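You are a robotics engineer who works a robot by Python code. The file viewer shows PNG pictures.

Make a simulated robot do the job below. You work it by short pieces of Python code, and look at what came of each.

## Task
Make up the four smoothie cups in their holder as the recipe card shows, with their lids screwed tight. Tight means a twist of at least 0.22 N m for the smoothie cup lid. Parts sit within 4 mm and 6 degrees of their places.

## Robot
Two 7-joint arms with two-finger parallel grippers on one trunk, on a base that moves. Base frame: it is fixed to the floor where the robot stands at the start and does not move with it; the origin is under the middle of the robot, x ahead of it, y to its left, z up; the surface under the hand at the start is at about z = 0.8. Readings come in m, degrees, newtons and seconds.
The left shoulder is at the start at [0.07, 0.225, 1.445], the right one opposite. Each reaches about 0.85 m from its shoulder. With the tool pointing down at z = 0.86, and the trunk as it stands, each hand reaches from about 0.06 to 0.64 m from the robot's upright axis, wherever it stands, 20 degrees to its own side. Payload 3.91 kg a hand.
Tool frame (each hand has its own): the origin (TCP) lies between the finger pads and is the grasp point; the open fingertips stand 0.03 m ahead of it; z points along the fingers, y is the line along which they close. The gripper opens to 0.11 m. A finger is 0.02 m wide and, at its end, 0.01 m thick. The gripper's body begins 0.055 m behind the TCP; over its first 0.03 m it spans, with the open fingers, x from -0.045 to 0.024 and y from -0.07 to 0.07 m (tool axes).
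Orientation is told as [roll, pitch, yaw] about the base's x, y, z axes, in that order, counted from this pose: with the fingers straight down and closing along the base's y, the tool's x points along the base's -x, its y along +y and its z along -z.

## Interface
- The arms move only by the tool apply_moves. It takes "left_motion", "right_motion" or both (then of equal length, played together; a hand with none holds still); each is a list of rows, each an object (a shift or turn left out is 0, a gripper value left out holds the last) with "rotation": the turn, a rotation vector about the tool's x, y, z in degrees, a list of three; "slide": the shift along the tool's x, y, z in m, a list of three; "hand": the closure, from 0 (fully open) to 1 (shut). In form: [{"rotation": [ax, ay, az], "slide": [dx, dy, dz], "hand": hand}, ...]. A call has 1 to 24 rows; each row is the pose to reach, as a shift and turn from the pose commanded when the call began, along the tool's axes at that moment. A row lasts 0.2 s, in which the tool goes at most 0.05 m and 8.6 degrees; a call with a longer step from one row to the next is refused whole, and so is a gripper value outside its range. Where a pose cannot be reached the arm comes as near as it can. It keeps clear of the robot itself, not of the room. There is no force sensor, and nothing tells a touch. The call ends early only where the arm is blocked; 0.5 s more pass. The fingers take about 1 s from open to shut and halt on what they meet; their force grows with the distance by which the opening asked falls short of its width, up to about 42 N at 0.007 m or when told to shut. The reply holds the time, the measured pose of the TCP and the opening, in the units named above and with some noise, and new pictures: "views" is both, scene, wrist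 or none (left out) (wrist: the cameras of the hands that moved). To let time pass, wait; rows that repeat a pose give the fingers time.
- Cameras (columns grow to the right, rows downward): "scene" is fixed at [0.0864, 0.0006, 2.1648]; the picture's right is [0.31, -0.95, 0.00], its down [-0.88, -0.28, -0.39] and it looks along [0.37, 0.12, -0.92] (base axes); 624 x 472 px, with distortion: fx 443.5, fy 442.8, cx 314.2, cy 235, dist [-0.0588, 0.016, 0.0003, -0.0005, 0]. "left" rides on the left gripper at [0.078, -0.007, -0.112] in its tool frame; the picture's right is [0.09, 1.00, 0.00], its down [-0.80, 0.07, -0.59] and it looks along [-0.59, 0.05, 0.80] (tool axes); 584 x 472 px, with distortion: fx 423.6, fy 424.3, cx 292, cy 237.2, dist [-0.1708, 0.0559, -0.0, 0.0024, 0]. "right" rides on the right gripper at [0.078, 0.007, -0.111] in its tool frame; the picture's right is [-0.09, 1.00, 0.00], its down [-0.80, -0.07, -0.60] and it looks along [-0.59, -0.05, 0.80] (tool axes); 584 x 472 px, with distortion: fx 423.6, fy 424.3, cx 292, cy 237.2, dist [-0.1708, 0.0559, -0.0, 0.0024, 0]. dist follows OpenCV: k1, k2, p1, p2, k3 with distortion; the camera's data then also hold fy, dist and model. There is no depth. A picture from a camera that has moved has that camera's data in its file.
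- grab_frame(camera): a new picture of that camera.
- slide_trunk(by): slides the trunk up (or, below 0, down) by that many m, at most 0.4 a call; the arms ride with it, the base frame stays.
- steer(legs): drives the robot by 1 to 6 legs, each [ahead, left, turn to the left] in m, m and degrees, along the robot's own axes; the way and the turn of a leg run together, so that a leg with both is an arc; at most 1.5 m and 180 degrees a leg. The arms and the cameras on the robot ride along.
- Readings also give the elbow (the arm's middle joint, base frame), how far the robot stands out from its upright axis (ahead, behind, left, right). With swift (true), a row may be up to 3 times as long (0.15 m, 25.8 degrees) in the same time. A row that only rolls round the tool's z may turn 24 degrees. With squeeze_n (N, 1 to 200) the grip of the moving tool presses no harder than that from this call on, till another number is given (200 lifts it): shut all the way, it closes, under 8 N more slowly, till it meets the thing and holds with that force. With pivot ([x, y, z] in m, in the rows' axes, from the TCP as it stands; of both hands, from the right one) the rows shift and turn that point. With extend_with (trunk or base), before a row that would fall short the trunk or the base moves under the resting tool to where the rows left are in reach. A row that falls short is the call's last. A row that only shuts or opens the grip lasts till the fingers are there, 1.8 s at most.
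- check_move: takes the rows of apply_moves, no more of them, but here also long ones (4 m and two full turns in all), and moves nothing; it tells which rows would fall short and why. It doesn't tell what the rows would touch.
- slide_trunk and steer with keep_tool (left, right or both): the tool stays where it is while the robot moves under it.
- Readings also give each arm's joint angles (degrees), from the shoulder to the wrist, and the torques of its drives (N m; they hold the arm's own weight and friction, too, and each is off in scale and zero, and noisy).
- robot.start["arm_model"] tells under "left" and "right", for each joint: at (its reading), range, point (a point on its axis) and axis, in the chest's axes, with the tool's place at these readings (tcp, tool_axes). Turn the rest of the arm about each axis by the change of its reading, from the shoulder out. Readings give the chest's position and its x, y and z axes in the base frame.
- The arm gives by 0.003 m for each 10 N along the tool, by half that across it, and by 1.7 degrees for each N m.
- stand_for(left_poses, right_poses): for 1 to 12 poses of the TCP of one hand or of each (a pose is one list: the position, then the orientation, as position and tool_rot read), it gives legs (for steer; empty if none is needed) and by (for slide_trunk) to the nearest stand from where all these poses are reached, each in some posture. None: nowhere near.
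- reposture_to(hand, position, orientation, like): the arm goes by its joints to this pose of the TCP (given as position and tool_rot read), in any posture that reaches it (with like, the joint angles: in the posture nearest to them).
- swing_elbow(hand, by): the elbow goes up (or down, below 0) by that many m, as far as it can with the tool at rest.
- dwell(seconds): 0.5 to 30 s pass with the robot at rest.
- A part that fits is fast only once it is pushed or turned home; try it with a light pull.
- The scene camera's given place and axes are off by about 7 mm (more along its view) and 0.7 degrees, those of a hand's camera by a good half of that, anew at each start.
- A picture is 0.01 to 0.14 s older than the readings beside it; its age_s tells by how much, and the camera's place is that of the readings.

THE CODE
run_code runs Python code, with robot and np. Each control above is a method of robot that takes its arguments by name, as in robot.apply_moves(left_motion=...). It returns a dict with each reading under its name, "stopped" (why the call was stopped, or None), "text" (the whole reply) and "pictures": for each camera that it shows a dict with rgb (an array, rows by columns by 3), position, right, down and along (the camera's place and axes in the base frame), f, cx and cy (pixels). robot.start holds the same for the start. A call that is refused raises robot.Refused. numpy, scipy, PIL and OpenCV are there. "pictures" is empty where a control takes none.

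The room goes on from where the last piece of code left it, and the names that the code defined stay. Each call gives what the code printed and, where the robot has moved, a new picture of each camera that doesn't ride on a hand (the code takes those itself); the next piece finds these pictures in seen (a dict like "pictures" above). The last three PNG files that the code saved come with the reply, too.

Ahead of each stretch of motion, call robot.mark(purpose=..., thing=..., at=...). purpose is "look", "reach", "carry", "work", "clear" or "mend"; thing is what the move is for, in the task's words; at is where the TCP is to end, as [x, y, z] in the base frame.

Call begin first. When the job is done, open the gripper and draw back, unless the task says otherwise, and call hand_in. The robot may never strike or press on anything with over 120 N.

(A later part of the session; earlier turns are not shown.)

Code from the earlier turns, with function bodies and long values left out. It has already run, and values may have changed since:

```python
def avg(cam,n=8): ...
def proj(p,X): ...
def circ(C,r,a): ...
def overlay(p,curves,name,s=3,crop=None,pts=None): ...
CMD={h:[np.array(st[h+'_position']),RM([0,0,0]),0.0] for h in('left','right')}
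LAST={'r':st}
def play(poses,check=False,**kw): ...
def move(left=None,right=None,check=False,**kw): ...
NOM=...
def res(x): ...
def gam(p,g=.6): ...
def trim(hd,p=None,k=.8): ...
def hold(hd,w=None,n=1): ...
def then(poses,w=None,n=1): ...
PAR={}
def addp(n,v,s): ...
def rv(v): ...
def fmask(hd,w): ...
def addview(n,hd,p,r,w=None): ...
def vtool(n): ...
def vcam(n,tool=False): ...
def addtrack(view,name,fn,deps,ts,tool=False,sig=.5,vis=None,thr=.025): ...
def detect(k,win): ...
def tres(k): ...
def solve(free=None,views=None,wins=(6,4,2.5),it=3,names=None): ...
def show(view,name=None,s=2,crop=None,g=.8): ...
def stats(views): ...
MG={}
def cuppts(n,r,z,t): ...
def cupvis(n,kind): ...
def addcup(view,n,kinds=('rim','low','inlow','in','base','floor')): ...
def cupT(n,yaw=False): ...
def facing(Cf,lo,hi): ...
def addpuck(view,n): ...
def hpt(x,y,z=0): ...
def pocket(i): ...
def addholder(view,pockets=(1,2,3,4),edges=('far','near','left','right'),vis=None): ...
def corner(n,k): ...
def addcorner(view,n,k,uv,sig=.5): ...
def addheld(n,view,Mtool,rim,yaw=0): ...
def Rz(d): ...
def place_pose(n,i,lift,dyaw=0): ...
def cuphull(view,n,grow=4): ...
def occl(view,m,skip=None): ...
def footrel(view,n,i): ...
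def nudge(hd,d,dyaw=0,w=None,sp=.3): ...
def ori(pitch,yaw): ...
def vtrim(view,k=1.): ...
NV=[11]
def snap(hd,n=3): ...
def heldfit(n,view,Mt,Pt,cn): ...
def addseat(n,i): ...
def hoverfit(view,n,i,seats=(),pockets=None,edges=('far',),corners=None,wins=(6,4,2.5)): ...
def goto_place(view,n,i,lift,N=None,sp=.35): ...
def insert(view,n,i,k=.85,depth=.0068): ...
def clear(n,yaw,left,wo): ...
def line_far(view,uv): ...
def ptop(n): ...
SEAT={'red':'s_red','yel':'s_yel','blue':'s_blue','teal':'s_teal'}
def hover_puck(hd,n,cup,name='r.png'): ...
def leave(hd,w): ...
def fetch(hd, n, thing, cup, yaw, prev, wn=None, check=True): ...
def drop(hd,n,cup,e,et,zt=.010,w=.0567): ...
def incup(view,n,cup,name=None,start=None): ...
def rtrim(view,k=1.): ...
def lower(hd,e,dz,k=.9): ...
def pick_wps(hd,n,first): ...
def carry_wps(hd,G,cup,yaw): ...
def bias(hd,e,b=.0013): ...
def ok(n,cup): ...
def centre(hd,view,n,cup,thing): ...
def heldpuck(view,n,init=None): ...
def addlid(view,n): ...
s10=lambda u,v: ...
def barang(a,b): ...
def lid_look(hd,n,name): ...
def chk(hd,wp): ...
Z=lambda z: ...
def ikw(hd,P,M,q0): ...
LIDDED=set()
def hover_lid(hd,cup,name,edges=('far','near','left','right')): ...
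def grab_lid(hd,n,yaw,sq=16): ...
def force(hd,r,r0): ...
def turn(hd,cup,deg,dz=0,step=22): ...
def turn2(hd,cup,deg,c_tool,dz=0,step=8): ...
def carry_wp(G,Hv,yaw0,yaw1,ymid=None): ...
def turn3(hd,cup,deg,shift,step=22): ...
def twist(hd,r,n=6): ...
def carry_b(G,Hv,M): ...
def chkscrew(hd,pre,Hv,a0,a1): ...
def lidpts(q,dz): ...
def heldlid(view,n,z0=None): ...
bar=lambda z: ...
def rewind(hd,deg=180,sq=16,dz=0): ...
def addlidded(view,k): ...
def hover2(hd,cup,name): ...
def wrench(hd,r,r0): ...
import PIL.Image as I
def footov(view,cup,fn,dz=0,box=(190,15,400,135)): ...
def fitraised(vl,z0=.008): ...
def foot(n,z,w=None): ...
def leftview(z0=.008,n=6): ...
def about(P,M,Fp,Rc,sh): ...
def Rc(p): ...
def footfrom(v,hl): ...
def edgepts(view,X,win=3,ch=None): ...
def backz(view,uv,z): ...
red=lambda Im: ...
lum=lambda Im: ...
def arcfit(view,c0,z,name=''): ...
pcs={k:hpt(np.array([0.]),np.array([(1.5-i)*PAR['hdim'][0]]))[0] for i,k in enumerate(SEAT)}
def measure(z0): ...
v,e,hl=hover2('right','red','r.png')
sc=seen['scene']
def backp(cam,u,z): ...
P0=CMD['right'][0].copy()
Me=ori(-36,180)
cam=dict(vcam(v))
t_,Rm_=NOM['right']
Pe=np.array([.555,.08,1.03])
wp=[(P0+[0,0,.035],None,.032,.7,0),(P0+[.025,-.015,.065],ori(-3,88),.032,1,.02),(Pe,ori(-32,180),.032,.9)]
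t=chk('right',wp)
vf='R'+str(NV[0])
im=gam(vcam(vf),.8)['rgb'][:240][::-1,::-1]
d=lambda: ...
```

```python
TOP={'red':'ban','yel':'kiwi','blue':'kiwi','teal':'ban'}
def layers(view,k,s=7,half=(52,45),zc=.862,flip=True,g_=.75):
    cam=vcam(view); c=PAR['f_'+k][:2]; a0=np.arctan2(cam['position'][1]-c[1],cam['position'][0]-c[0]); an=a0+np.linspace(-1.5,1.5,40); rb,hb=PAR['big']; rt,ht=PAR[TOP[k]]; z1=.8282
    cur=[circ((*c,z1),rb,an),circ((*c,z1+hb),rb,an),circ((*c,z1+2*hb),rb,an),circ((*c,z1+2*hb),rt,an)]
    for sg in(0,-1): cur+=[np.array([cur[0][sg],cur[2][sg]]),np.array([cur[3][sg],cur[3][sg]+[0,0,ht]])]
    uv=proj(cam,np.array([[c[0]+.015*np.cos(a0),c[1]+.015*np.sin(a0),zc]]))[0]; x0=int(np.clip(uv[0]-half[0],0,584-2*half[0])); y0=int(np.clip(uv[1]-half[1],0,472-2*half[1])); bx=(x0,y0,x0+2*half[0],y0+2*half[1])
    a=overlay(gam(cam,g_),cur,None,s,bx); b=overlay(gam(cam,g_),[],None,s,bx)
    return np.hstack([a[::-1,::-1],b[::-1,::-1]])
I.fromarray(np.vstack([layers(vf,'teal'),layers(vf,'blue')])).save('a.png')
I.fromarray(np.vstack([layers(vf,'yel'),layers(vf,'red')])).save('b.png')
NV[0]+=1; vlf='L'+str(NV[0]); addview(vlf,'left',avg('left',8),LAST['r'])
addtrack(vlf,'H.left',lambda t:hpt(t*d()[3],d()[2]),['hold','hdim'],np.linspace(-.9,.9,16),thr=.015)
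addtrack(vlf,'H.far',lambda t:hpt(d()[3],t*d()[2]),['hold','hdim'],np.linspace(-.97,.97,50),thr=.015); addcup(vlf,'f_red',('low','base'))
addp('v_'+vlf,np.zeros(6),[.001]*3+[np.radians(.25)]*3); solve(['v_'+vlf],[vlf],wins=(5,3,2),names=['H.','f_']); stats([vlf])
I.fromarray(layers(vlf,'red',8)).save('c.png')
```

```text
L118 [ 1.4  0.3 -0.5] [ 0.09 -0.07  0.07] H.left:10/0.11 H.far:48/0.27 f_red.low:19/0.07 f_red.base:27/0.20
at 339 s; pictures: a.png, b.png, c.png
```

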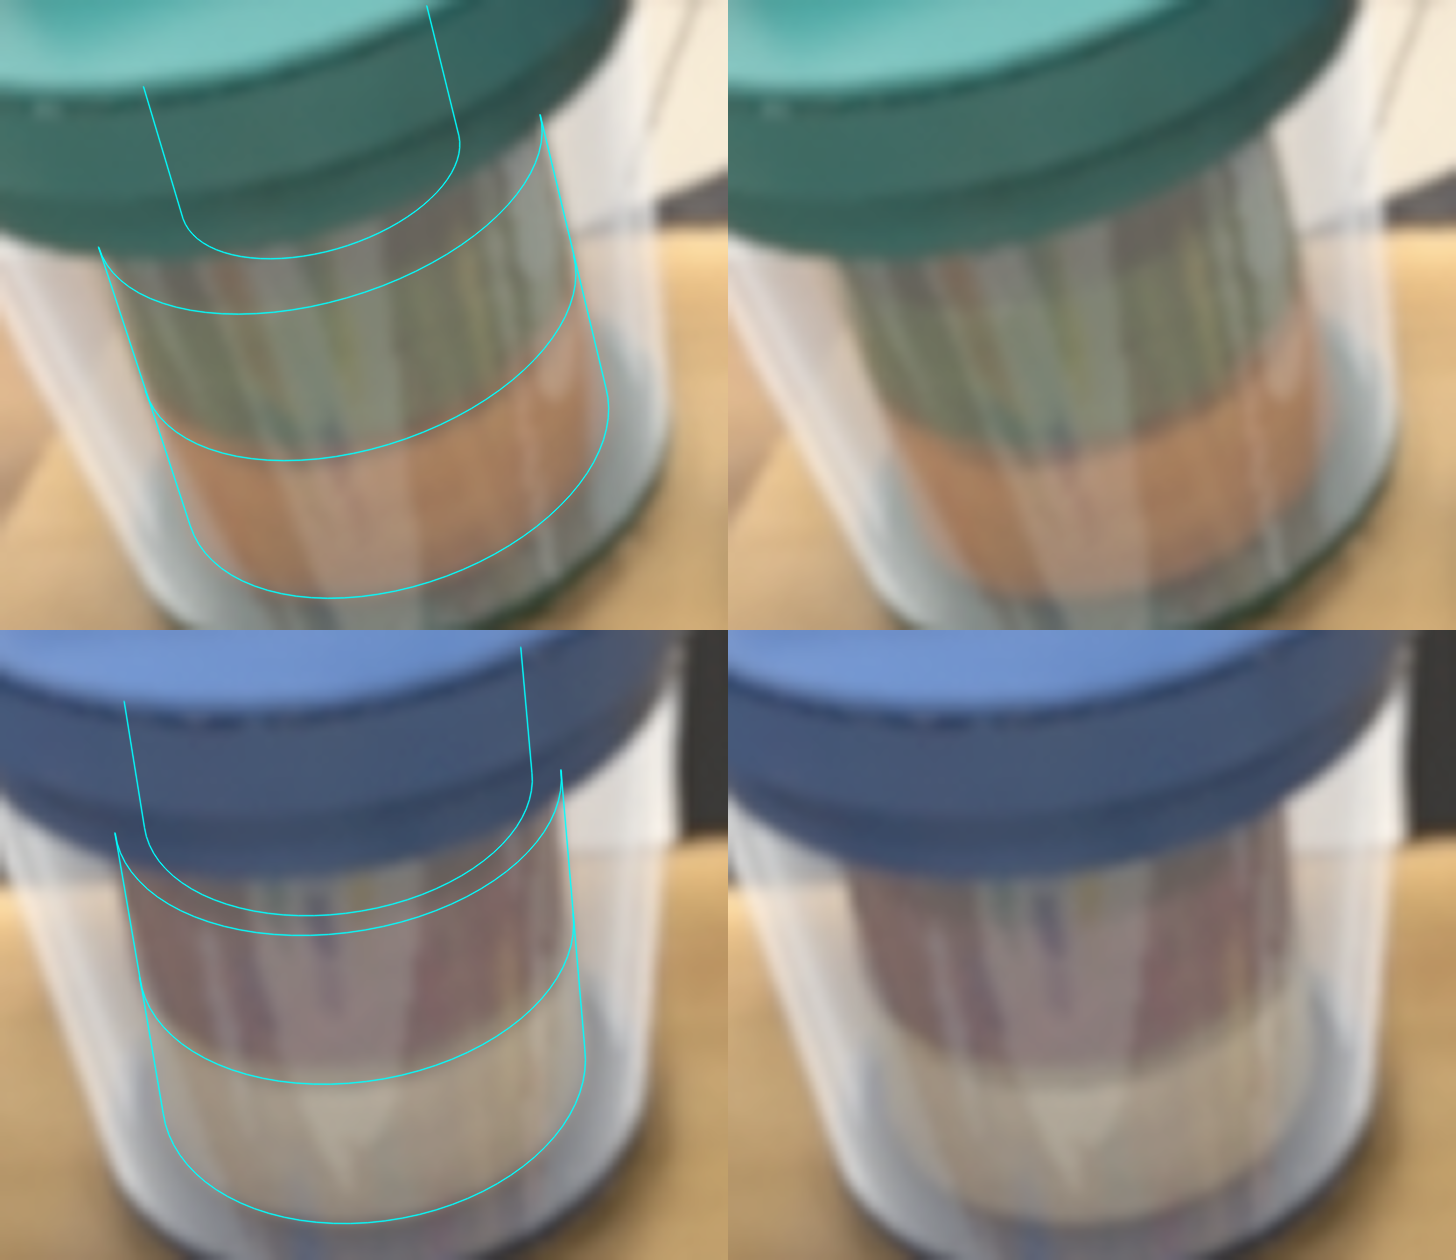

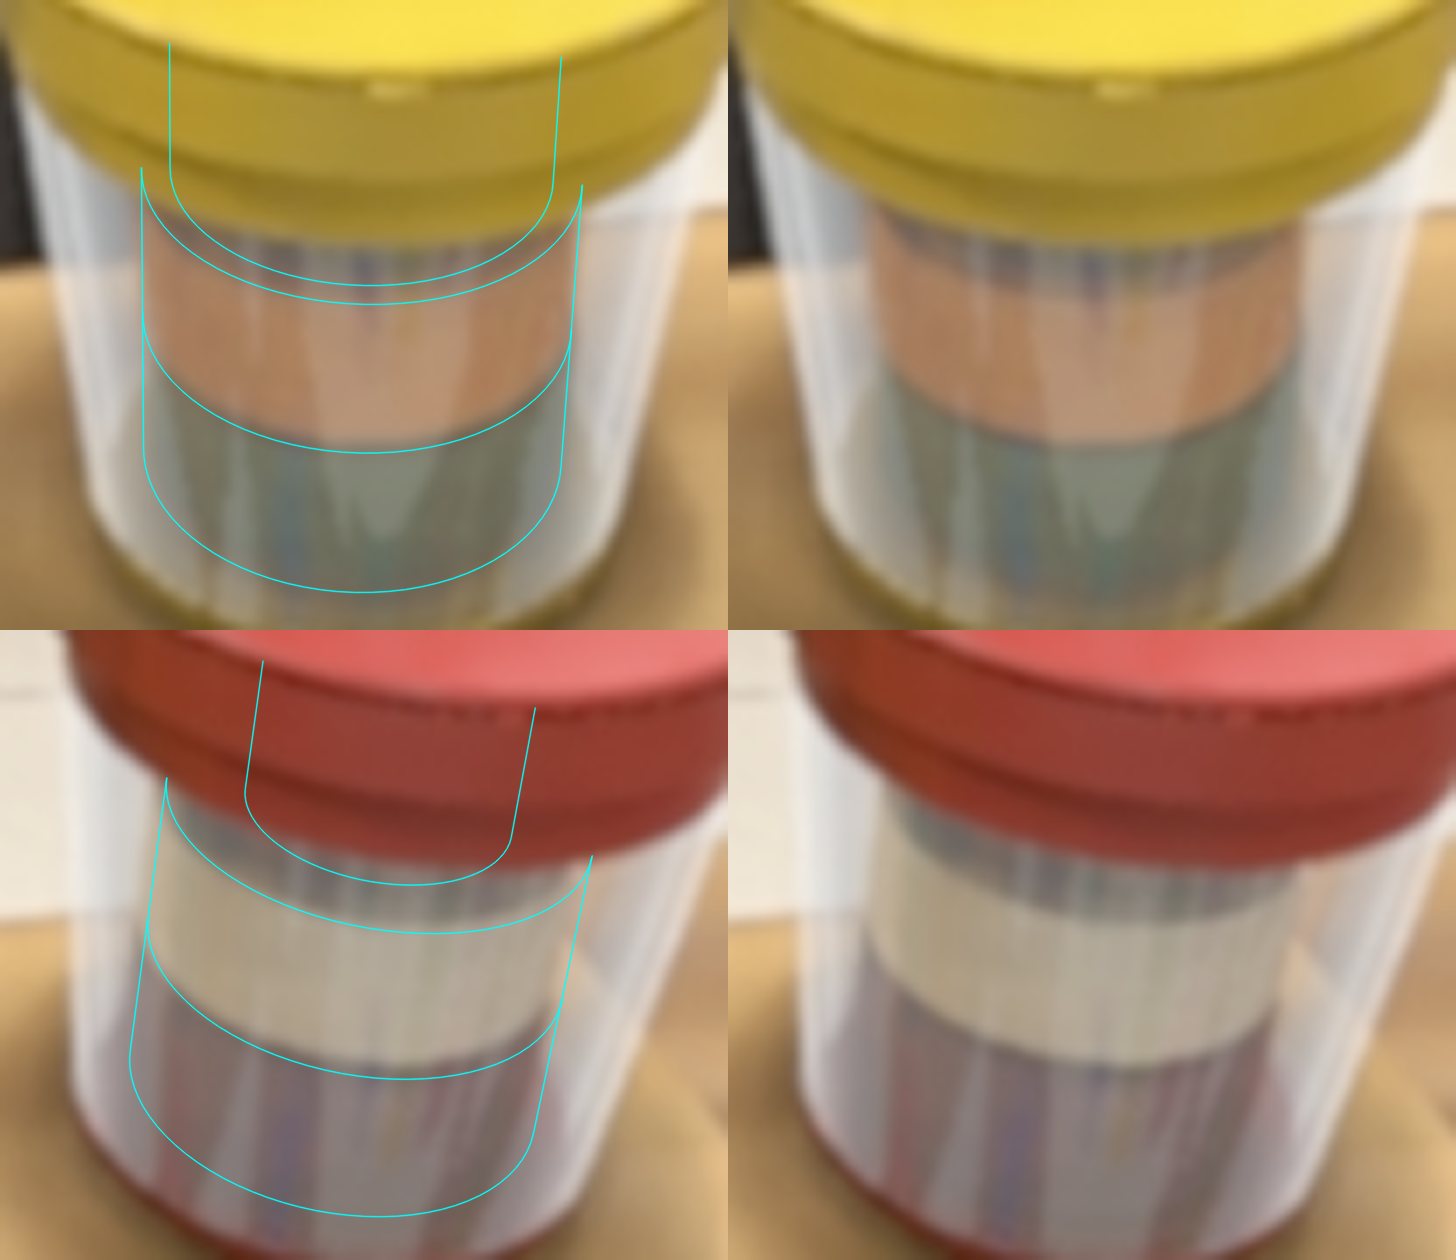

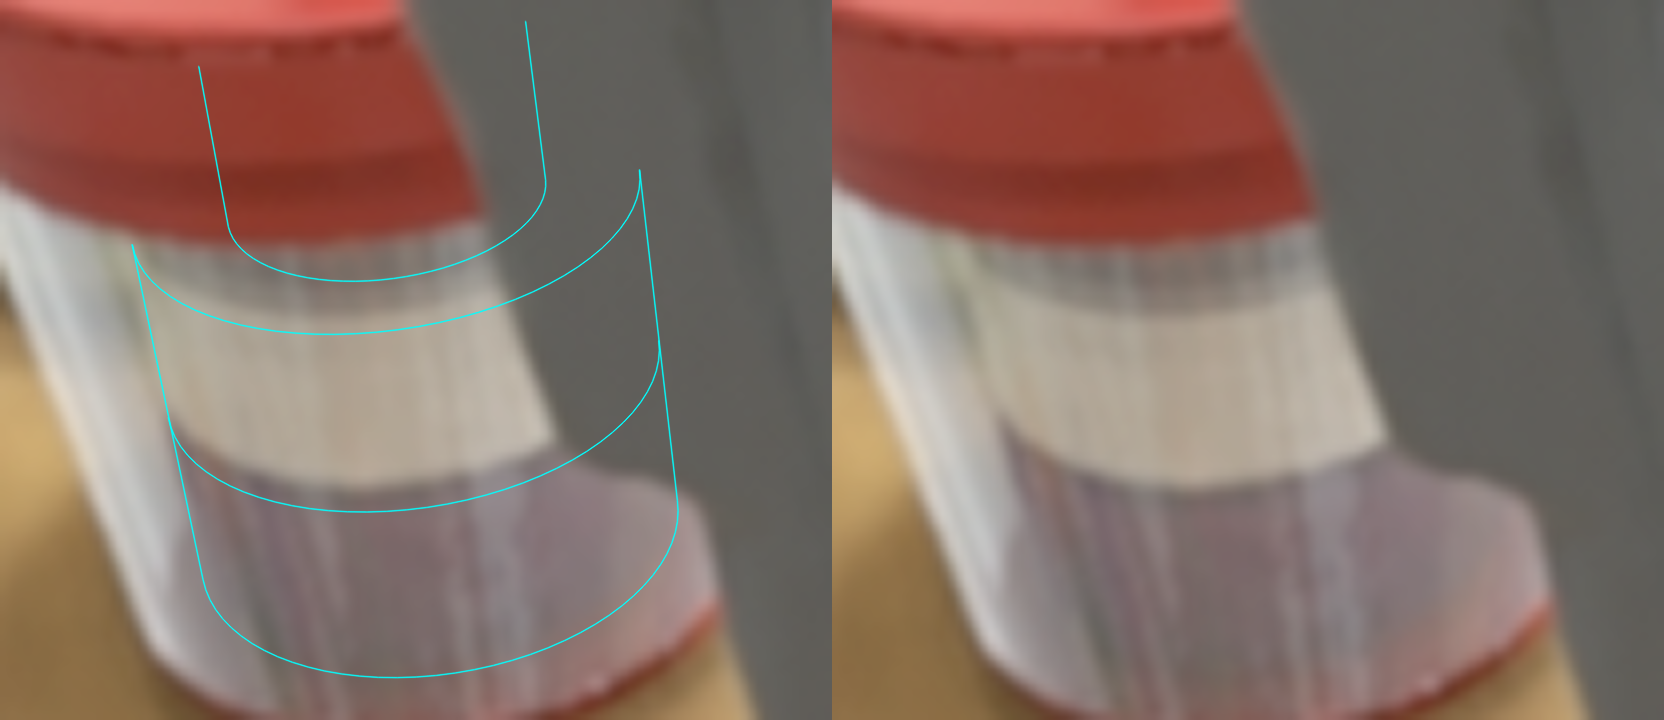

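```python
print('pale thing',backp(seen['scene'],np.array([368,219.]),.82))
Me=ori(-58,180); camp=np.array([.662,.085,.935]); Pe=camp-Me@np.array([.078,0,-.112]); print(Pe,'tips',Pe+Me[:,2]*.03,'wrist',Pe-Me[:,2]*.19)
wp=[(Pe,Me,.032,.7)]
t=chk('right',wp); print(t); assert 'every row' in t[1]
robot.mark(purpose='look',thing='top layers of the four smoothie cups',at=Pe.tolist())
move(right=wp)
NV[0]+=1; vg='R'+str(NV[0]); addview(vg,'right',avg('right',10),LAST['r'])
im=gam(vcam(vg),.8)['rgb'][:240][::-1,::-1]
I.fromarray(np.ascontiguousarray(im)).resize((584*3,720),I.BICUBIC).save('r.png')
```

```text
pale thing [0.741 0.023 0.82 ]
[0.5257 0.085  0.9418] tips [0.5002 0.085  0.9259] wrist [0.6868 0.085  1.0425]
(6, 'right hand would fall short: row 4, 5, 6 (row 4: joint 3 at its end (1 is at the shoulder); short by 0.009 m and 2.0 degrees; the last pose is in reach with the trunk moved by -0.15 m; with extend_with the robot looks for a place ')
Traceback (most recent call last):
  File "code136", line 4, in <module>
    t=chk('right',wp); print(t); assert 'every row' in t[1]
                                        ^^^^^^^^^^^^^^^^^^^
AssertionError
at 339 s; pictures: scene
```

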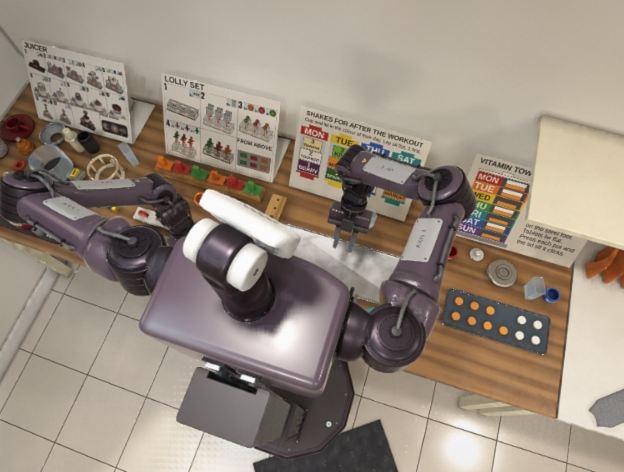

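```python
tops=np.array([[.3855,pcs[k][1]+s*.025,.88] for k,s in(('red',1),('yel',0),('blue',0),('teal',-1))])
for cx_,cy_,cz_,pt,yw in[(.65,.085,.95,-52,180),(.64,.06,.945,-52,174),(.64,.03,.94,-54,168),(.635,.085,.94,-52,180),(.645,.085,.96,-50,180),(.63,.0,.935,-55,162),(.62,-.03,.935,-55,156)]:
    Me=ori(pt,yw); camp=np.array([cx_,cy_,cz_]); Pe=camp-Me@np.array([.078,0,-.112])
    cam=dict(vcam(vf)); cam['position']=Pe+Me@t_; cam['right'],cam['down'],cam['along']=(Me@Rm_).T
    print((cx_,cy_,cz_,pt,yw),'tips',(Pe+Me[:,2]*.03).round(3),proj(cam,tops).round(0).tolist(),chk('right',[(Pe,Me,.032,.7)])[1][:110])
```

```text
(0.65, 0.085, 0.95, -52, 180) tips [0.49  0.085 0.924] [[39.0, 165.0], [217.0, 145.0], [379.0, 132.0], [572.0, 122.0]] right hand would fall short: row 5 (row 5: joint 3 at its end (1 is at the shoulder); short by 0.008 m and 2.0
(0.64, 0.06, 0.945, -52, 174) tips [0.481 0.077 0.919] [[51.0, 174.0], [219.0, 151.0], [386.0, 133.0], [601.0, 117.0]] every row is in reach
(0.64, 0.03, 0.94, -54, 168) tips [0.483 0.063 0.92 ] [[67.0, 172.0], [219.0, 147.0], [380.0, 126.0], [610.0, 104.0]] every row is in reach
(0.635, 0.085, 0.94, -52, 180) tips [0.475 0.085 0.914] [[25.0, 176.0], [212.0, 155.0], [384.0, 141.0], [587.0, 131.0]] every row is in reach
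(0.645, 0.085, 0.96, -50, 180) tips [0.486 0.085 0.928] [[37.0, 163.0], [216.0, 143.0], [380.0, 129.0], [573.0, 120.0]] every row is in reach
(0.63, 0.0, 0.935, -55, 162) tips [0.477 0.05  0.917] [[78.0, 174.0], [215.0, 149.0], [372.0, 125.0], [621.0, 95.0]] every row is in reach
(0.62, -0.03, 0.935, -55, 156) tips [0.473 0.036 0.917] [[93.0, 176.0], [214.0, 151.0], [362.0, 124.0], [622.0, 86.0]] every row is in reach
at 339 s; pictures: scene
```

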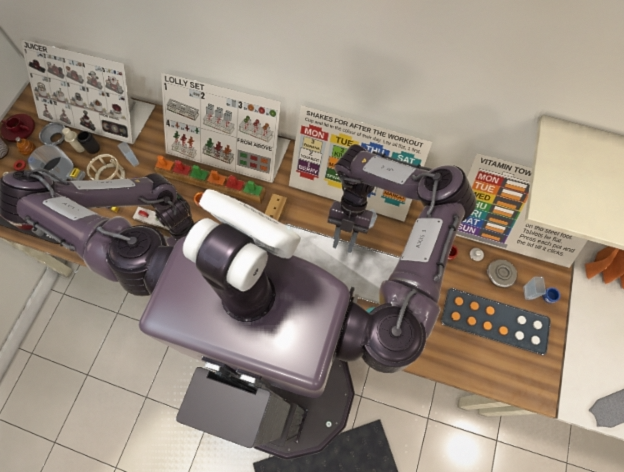

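```python
for cx_,cy_,cz_,pt,yw in[(.637,.072,.938,-53,181),(.635,.075,.94,-52,181),(.635,.085,.94,-52,180)]:
    Me=ori(pt,yw); Pe=np.array([cx_,cy_,cz_])-Me@np.array([.078,0,-.112]); wp=[(Pe,Me,.032,.6)]; t=chk('right',wp); print(t)
    if 'every row' in t[1]: break
assert 'every row' in t[1]
robot.mark(purpose='look',thing='top layers of the four smoothie cups',at=Pe.tolist())
move(right=wp)
NV[0]+=1; vg='R'+str(NV[0]); addview(vg,'right',avg('right',10),LAST['r'])
im=gam(vcam(vg),.8)['rgb'][:260][::-1,::-1]
I.fromarray(np.ascontiguousarray(im)).resize((584*3,780),I.BICUBIC).save('r.png')
```

```text
(6, 'right hand would fall short: row 6 (row 6: joint 3 at its end (1 is at the shoulder); short by 0.007 m and 1.0 degrees; the last pose is in reach with the trunk moved by -0.05 m; with extend_with the robot looks for a place from w')
(6, 'every row is in reach')
t 341.4 stopped None
  right [0.4978, 0.0718, 0.9348] [-0.6, -52.0, -178.2] w 0.0324 err [-0.9 -0.8  2.3] q [66.7, -9.8, -144.8, 38.5, -77.0, 62.6, -50.0] tq [17.2, -1.18, 4.28, -2.2, -0.65, 0.36, -0.03]
  ! right joints allow a turn about the tool's z of: [230.0, -130.0]
at 341 s; pictures: scene, r.png
```

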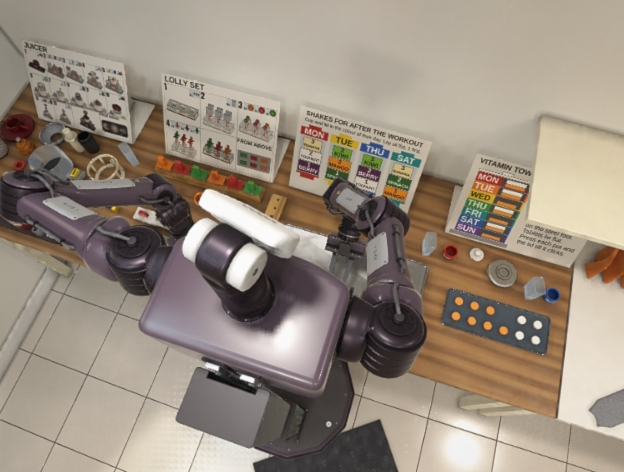

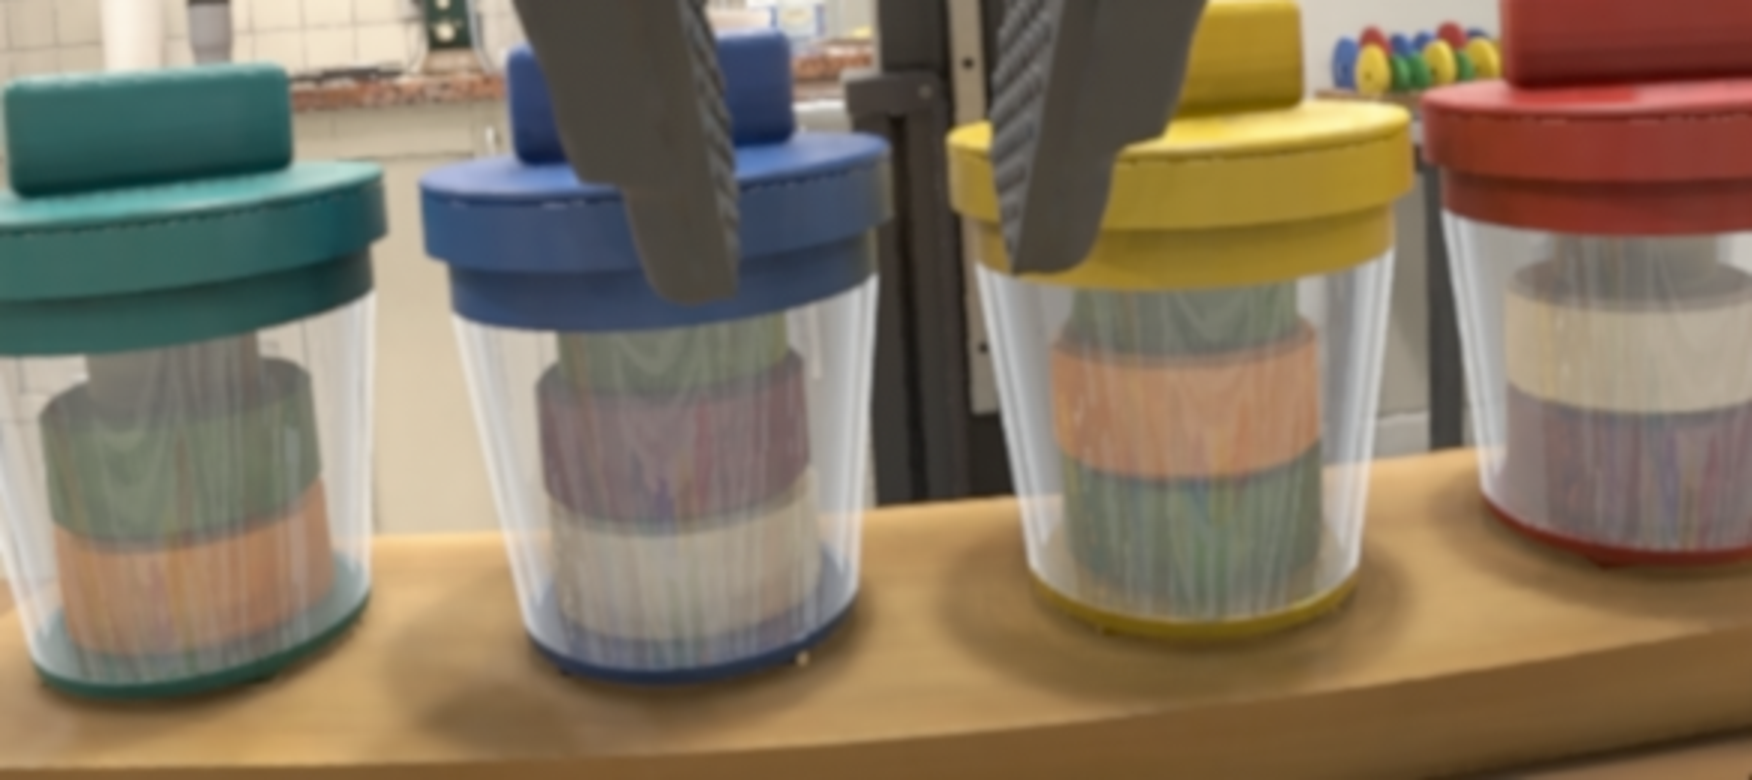

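```python
addtrack(vg,'H.far',lambda t:hpt(d()[3],t*d()[2]),['hold','hdim'],np.linspace(-.97,.97,50),thr=.015)
for k in SEAT: addcup(vg,'f_'+k,('low','base'))
addp('v_'+vg,np.zeros(6),[.0015]*3+[np.radians(.3)]*3); solve(['v_'+vg],[vg],wins=(5,3,2),names=['H.','f_']); stats([vg])
I.fromarray(np.vstack([layers(vg,'teal',6,(62,62),.865),layers(vg,'blue',6,(62,62),.865)])).save('a.png')
I.fromarray(np.vstack([layers(vg,'yel',6,(62,62),.865),layers(vg,'red',6,(62,62),.865)])).save('b.png')
```

```text
R119 [ 2.6 -0.2 -0.7] [ 0.08 -0.44 -0.11] H.far:29/0.22 f_red.low:24/0.09 f_red.base:25/0.31 f_yel.low:25/0.12 f_yel.base:33/0.21 f_blue.low:28/0.13 f_blue.base:33/0.21 f_teal.low:27/0.09 f_teal.base:33/0.13
at 341 s; pictures: a.png, b.png
```

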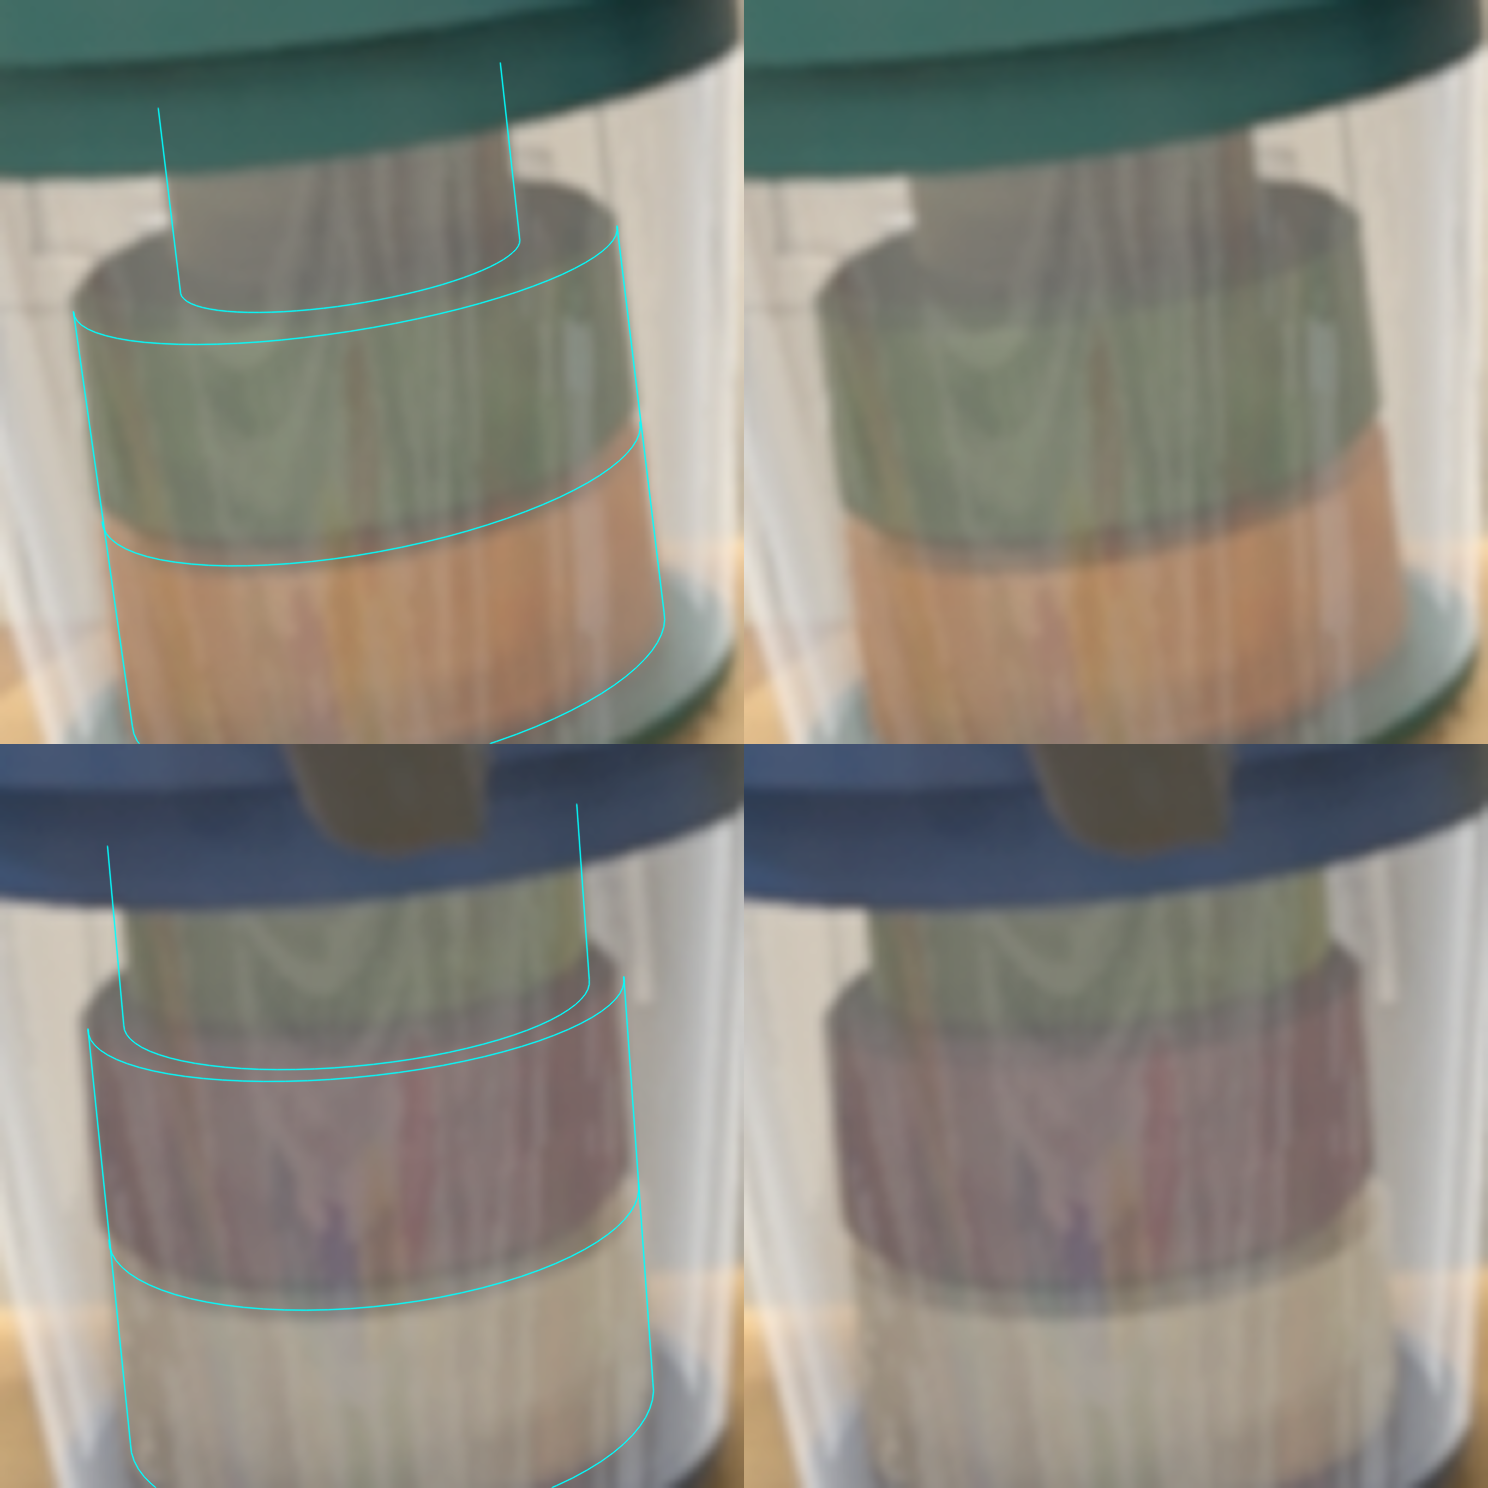

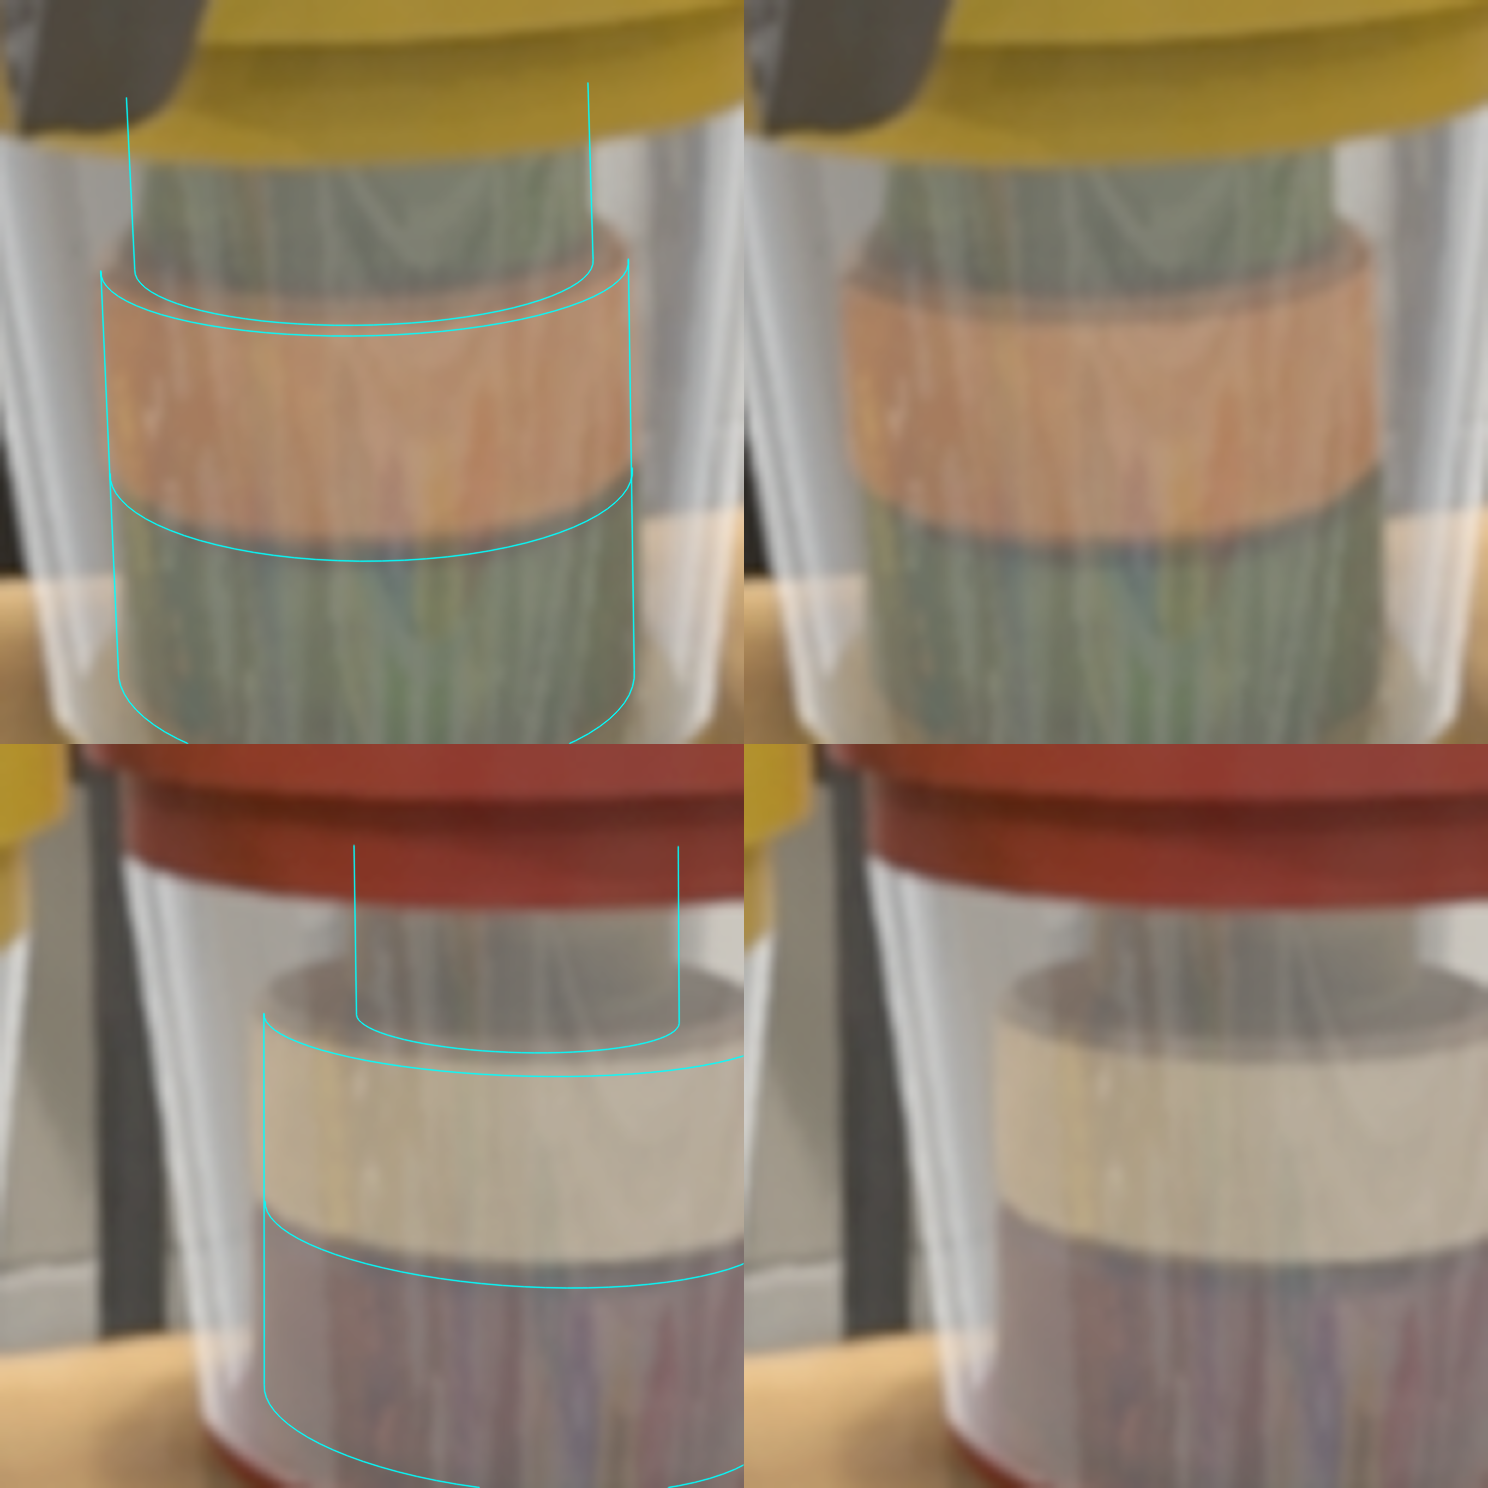

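```python
Pe=np.array([.53,.02,1.09]); wr=[(Pe,ori(-22,176),.105,.9)]; wl=[(np.array([.40,.49,1.05]),ori(-12,232),.105,.9)]
for hd,w in(('right',wr),('left',wl)):
    t=chk(hd,w); print(t); assert 'every row' in t[1]
robot.mark(purpose='clear',thing='smoothie cups in their holder',at=Pe.tolist())
r=move(left=wl,right=wr)
p=avg('right',4); I.fromarray(np.ascontiguousarray(gam(p,.8)['rgb'][:300][::-1,::-1])).resize((584*2,600),I.BICUBIC).save('r.png')
s0=robot.start['pictures']['scene']['rgb']; s1=robot.grab_frame(camera='scene')['pictures']['scene']['rgb']
I.fromarray(np.vstack([s0[20:400],s1[20:400]])).resize((1248,1520),I.BICUBIC).save('s.png')
```

```text
(6, 'every row is in reach')
(4, 'every row is in reach')
t 343.8 stopped None
  left [0.3992, 0.4924, 1.0517] [-0.3, -12.1, -127.8] w 0.1056 err [-0.8  2.4  1.7] q [83.0, 95.4, -115.9, 127.5, -64.7, -7.1, -10.2] tq [4.25, 0.83, 5.24, 3.02, -0.08, 0.14, -0.01]
  right [0.5273, 0.0174, 1.091] [-0.3, -22.2, 176.5] w 0.1047 err [-2.7 -2.6  1. ] q [95.9, 32.9, -117.8, 104.5, -70.8, 19.9, -17.0] tq [15.25, 0.22, 8.88, -0.52, -0.06, 0.13, -0.06]
  ! left joints allow a turn about the tool's z of: [160.0, -180.0]
  ! right joints allow a turn about the tool's z of: [190.0, -160.0]
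at 344 s; pictures: scene, r.png, s.png
```

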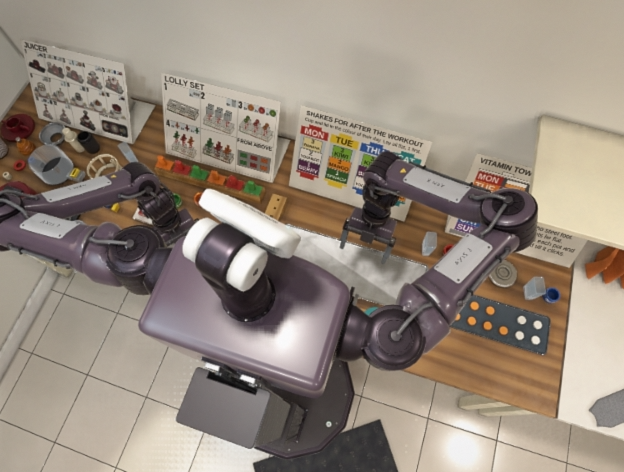

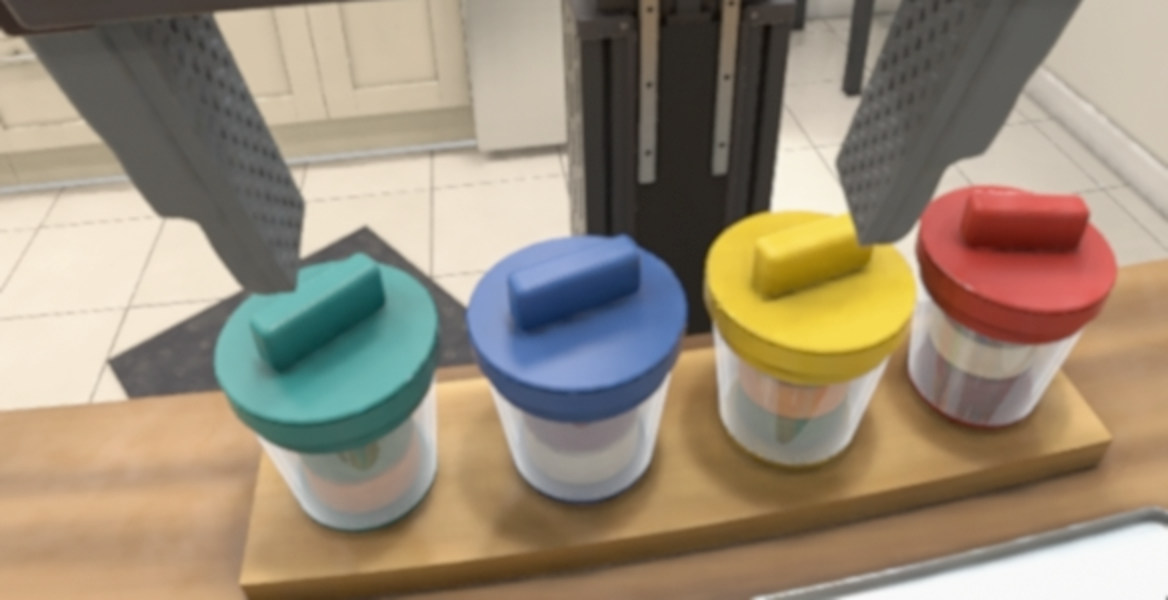

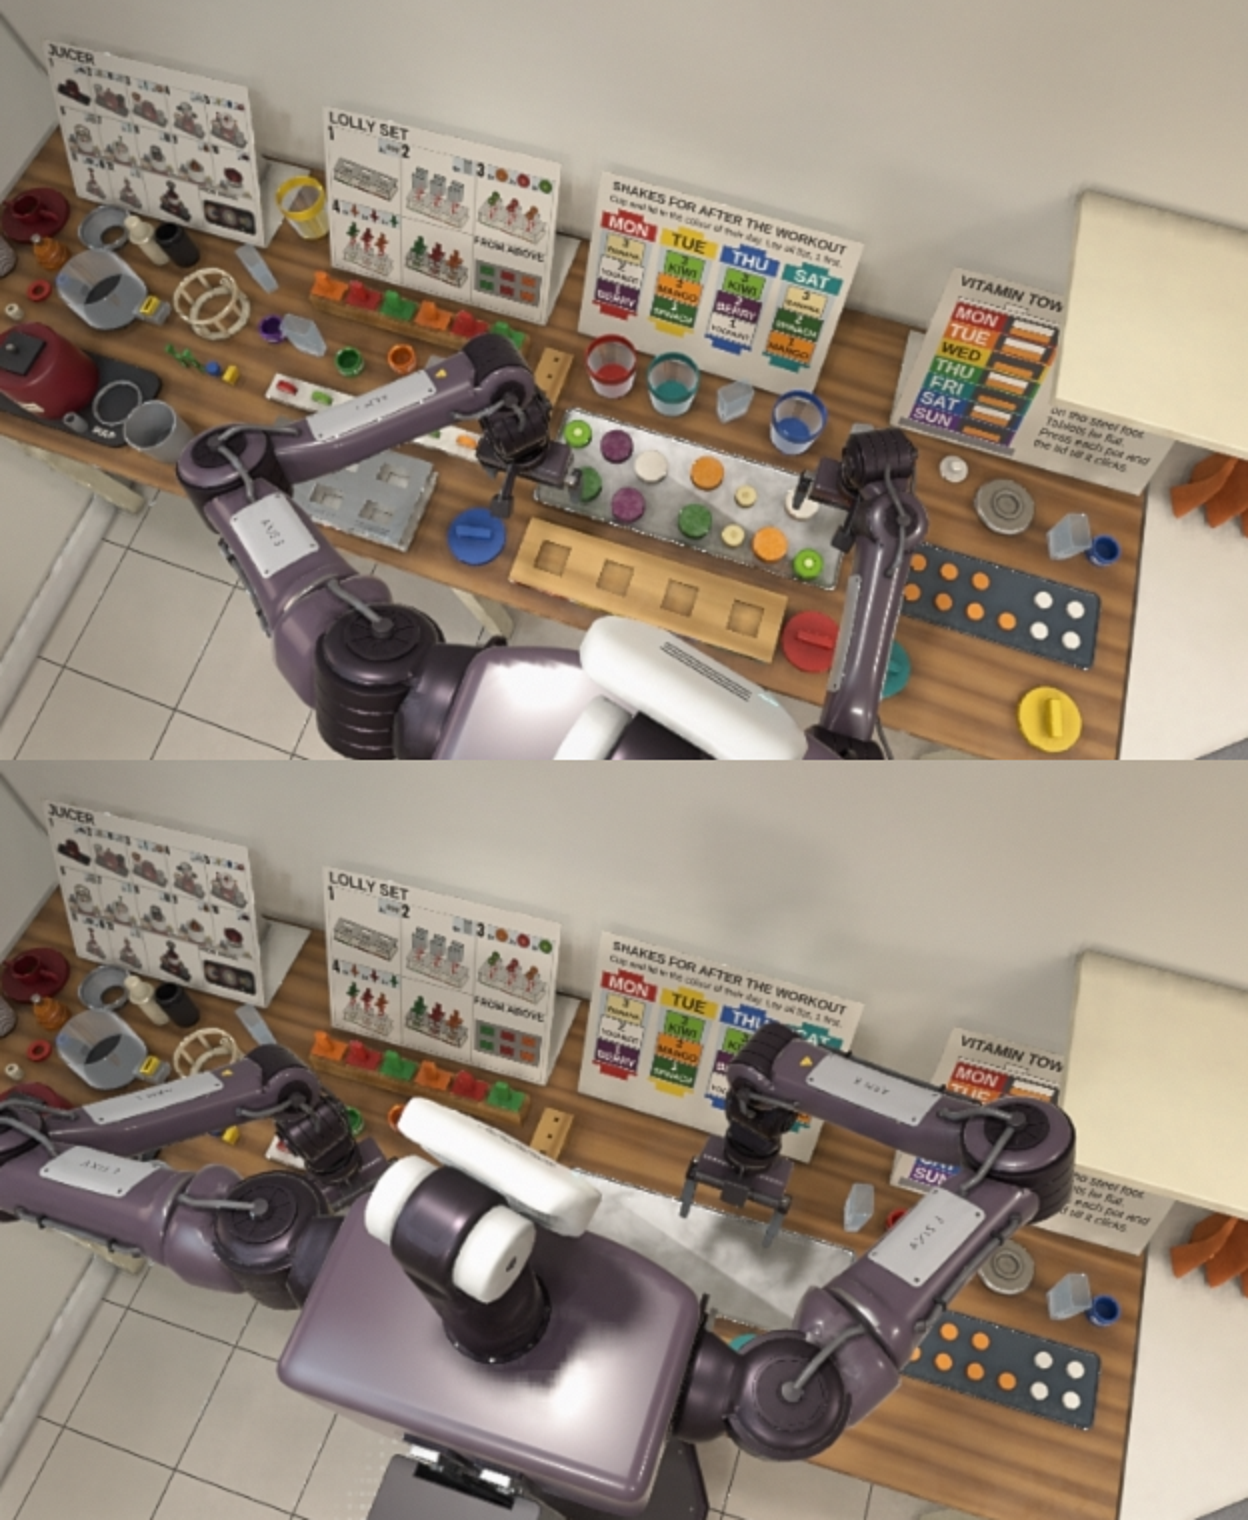

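Request:
hand_in()

```text
Handed in.
```

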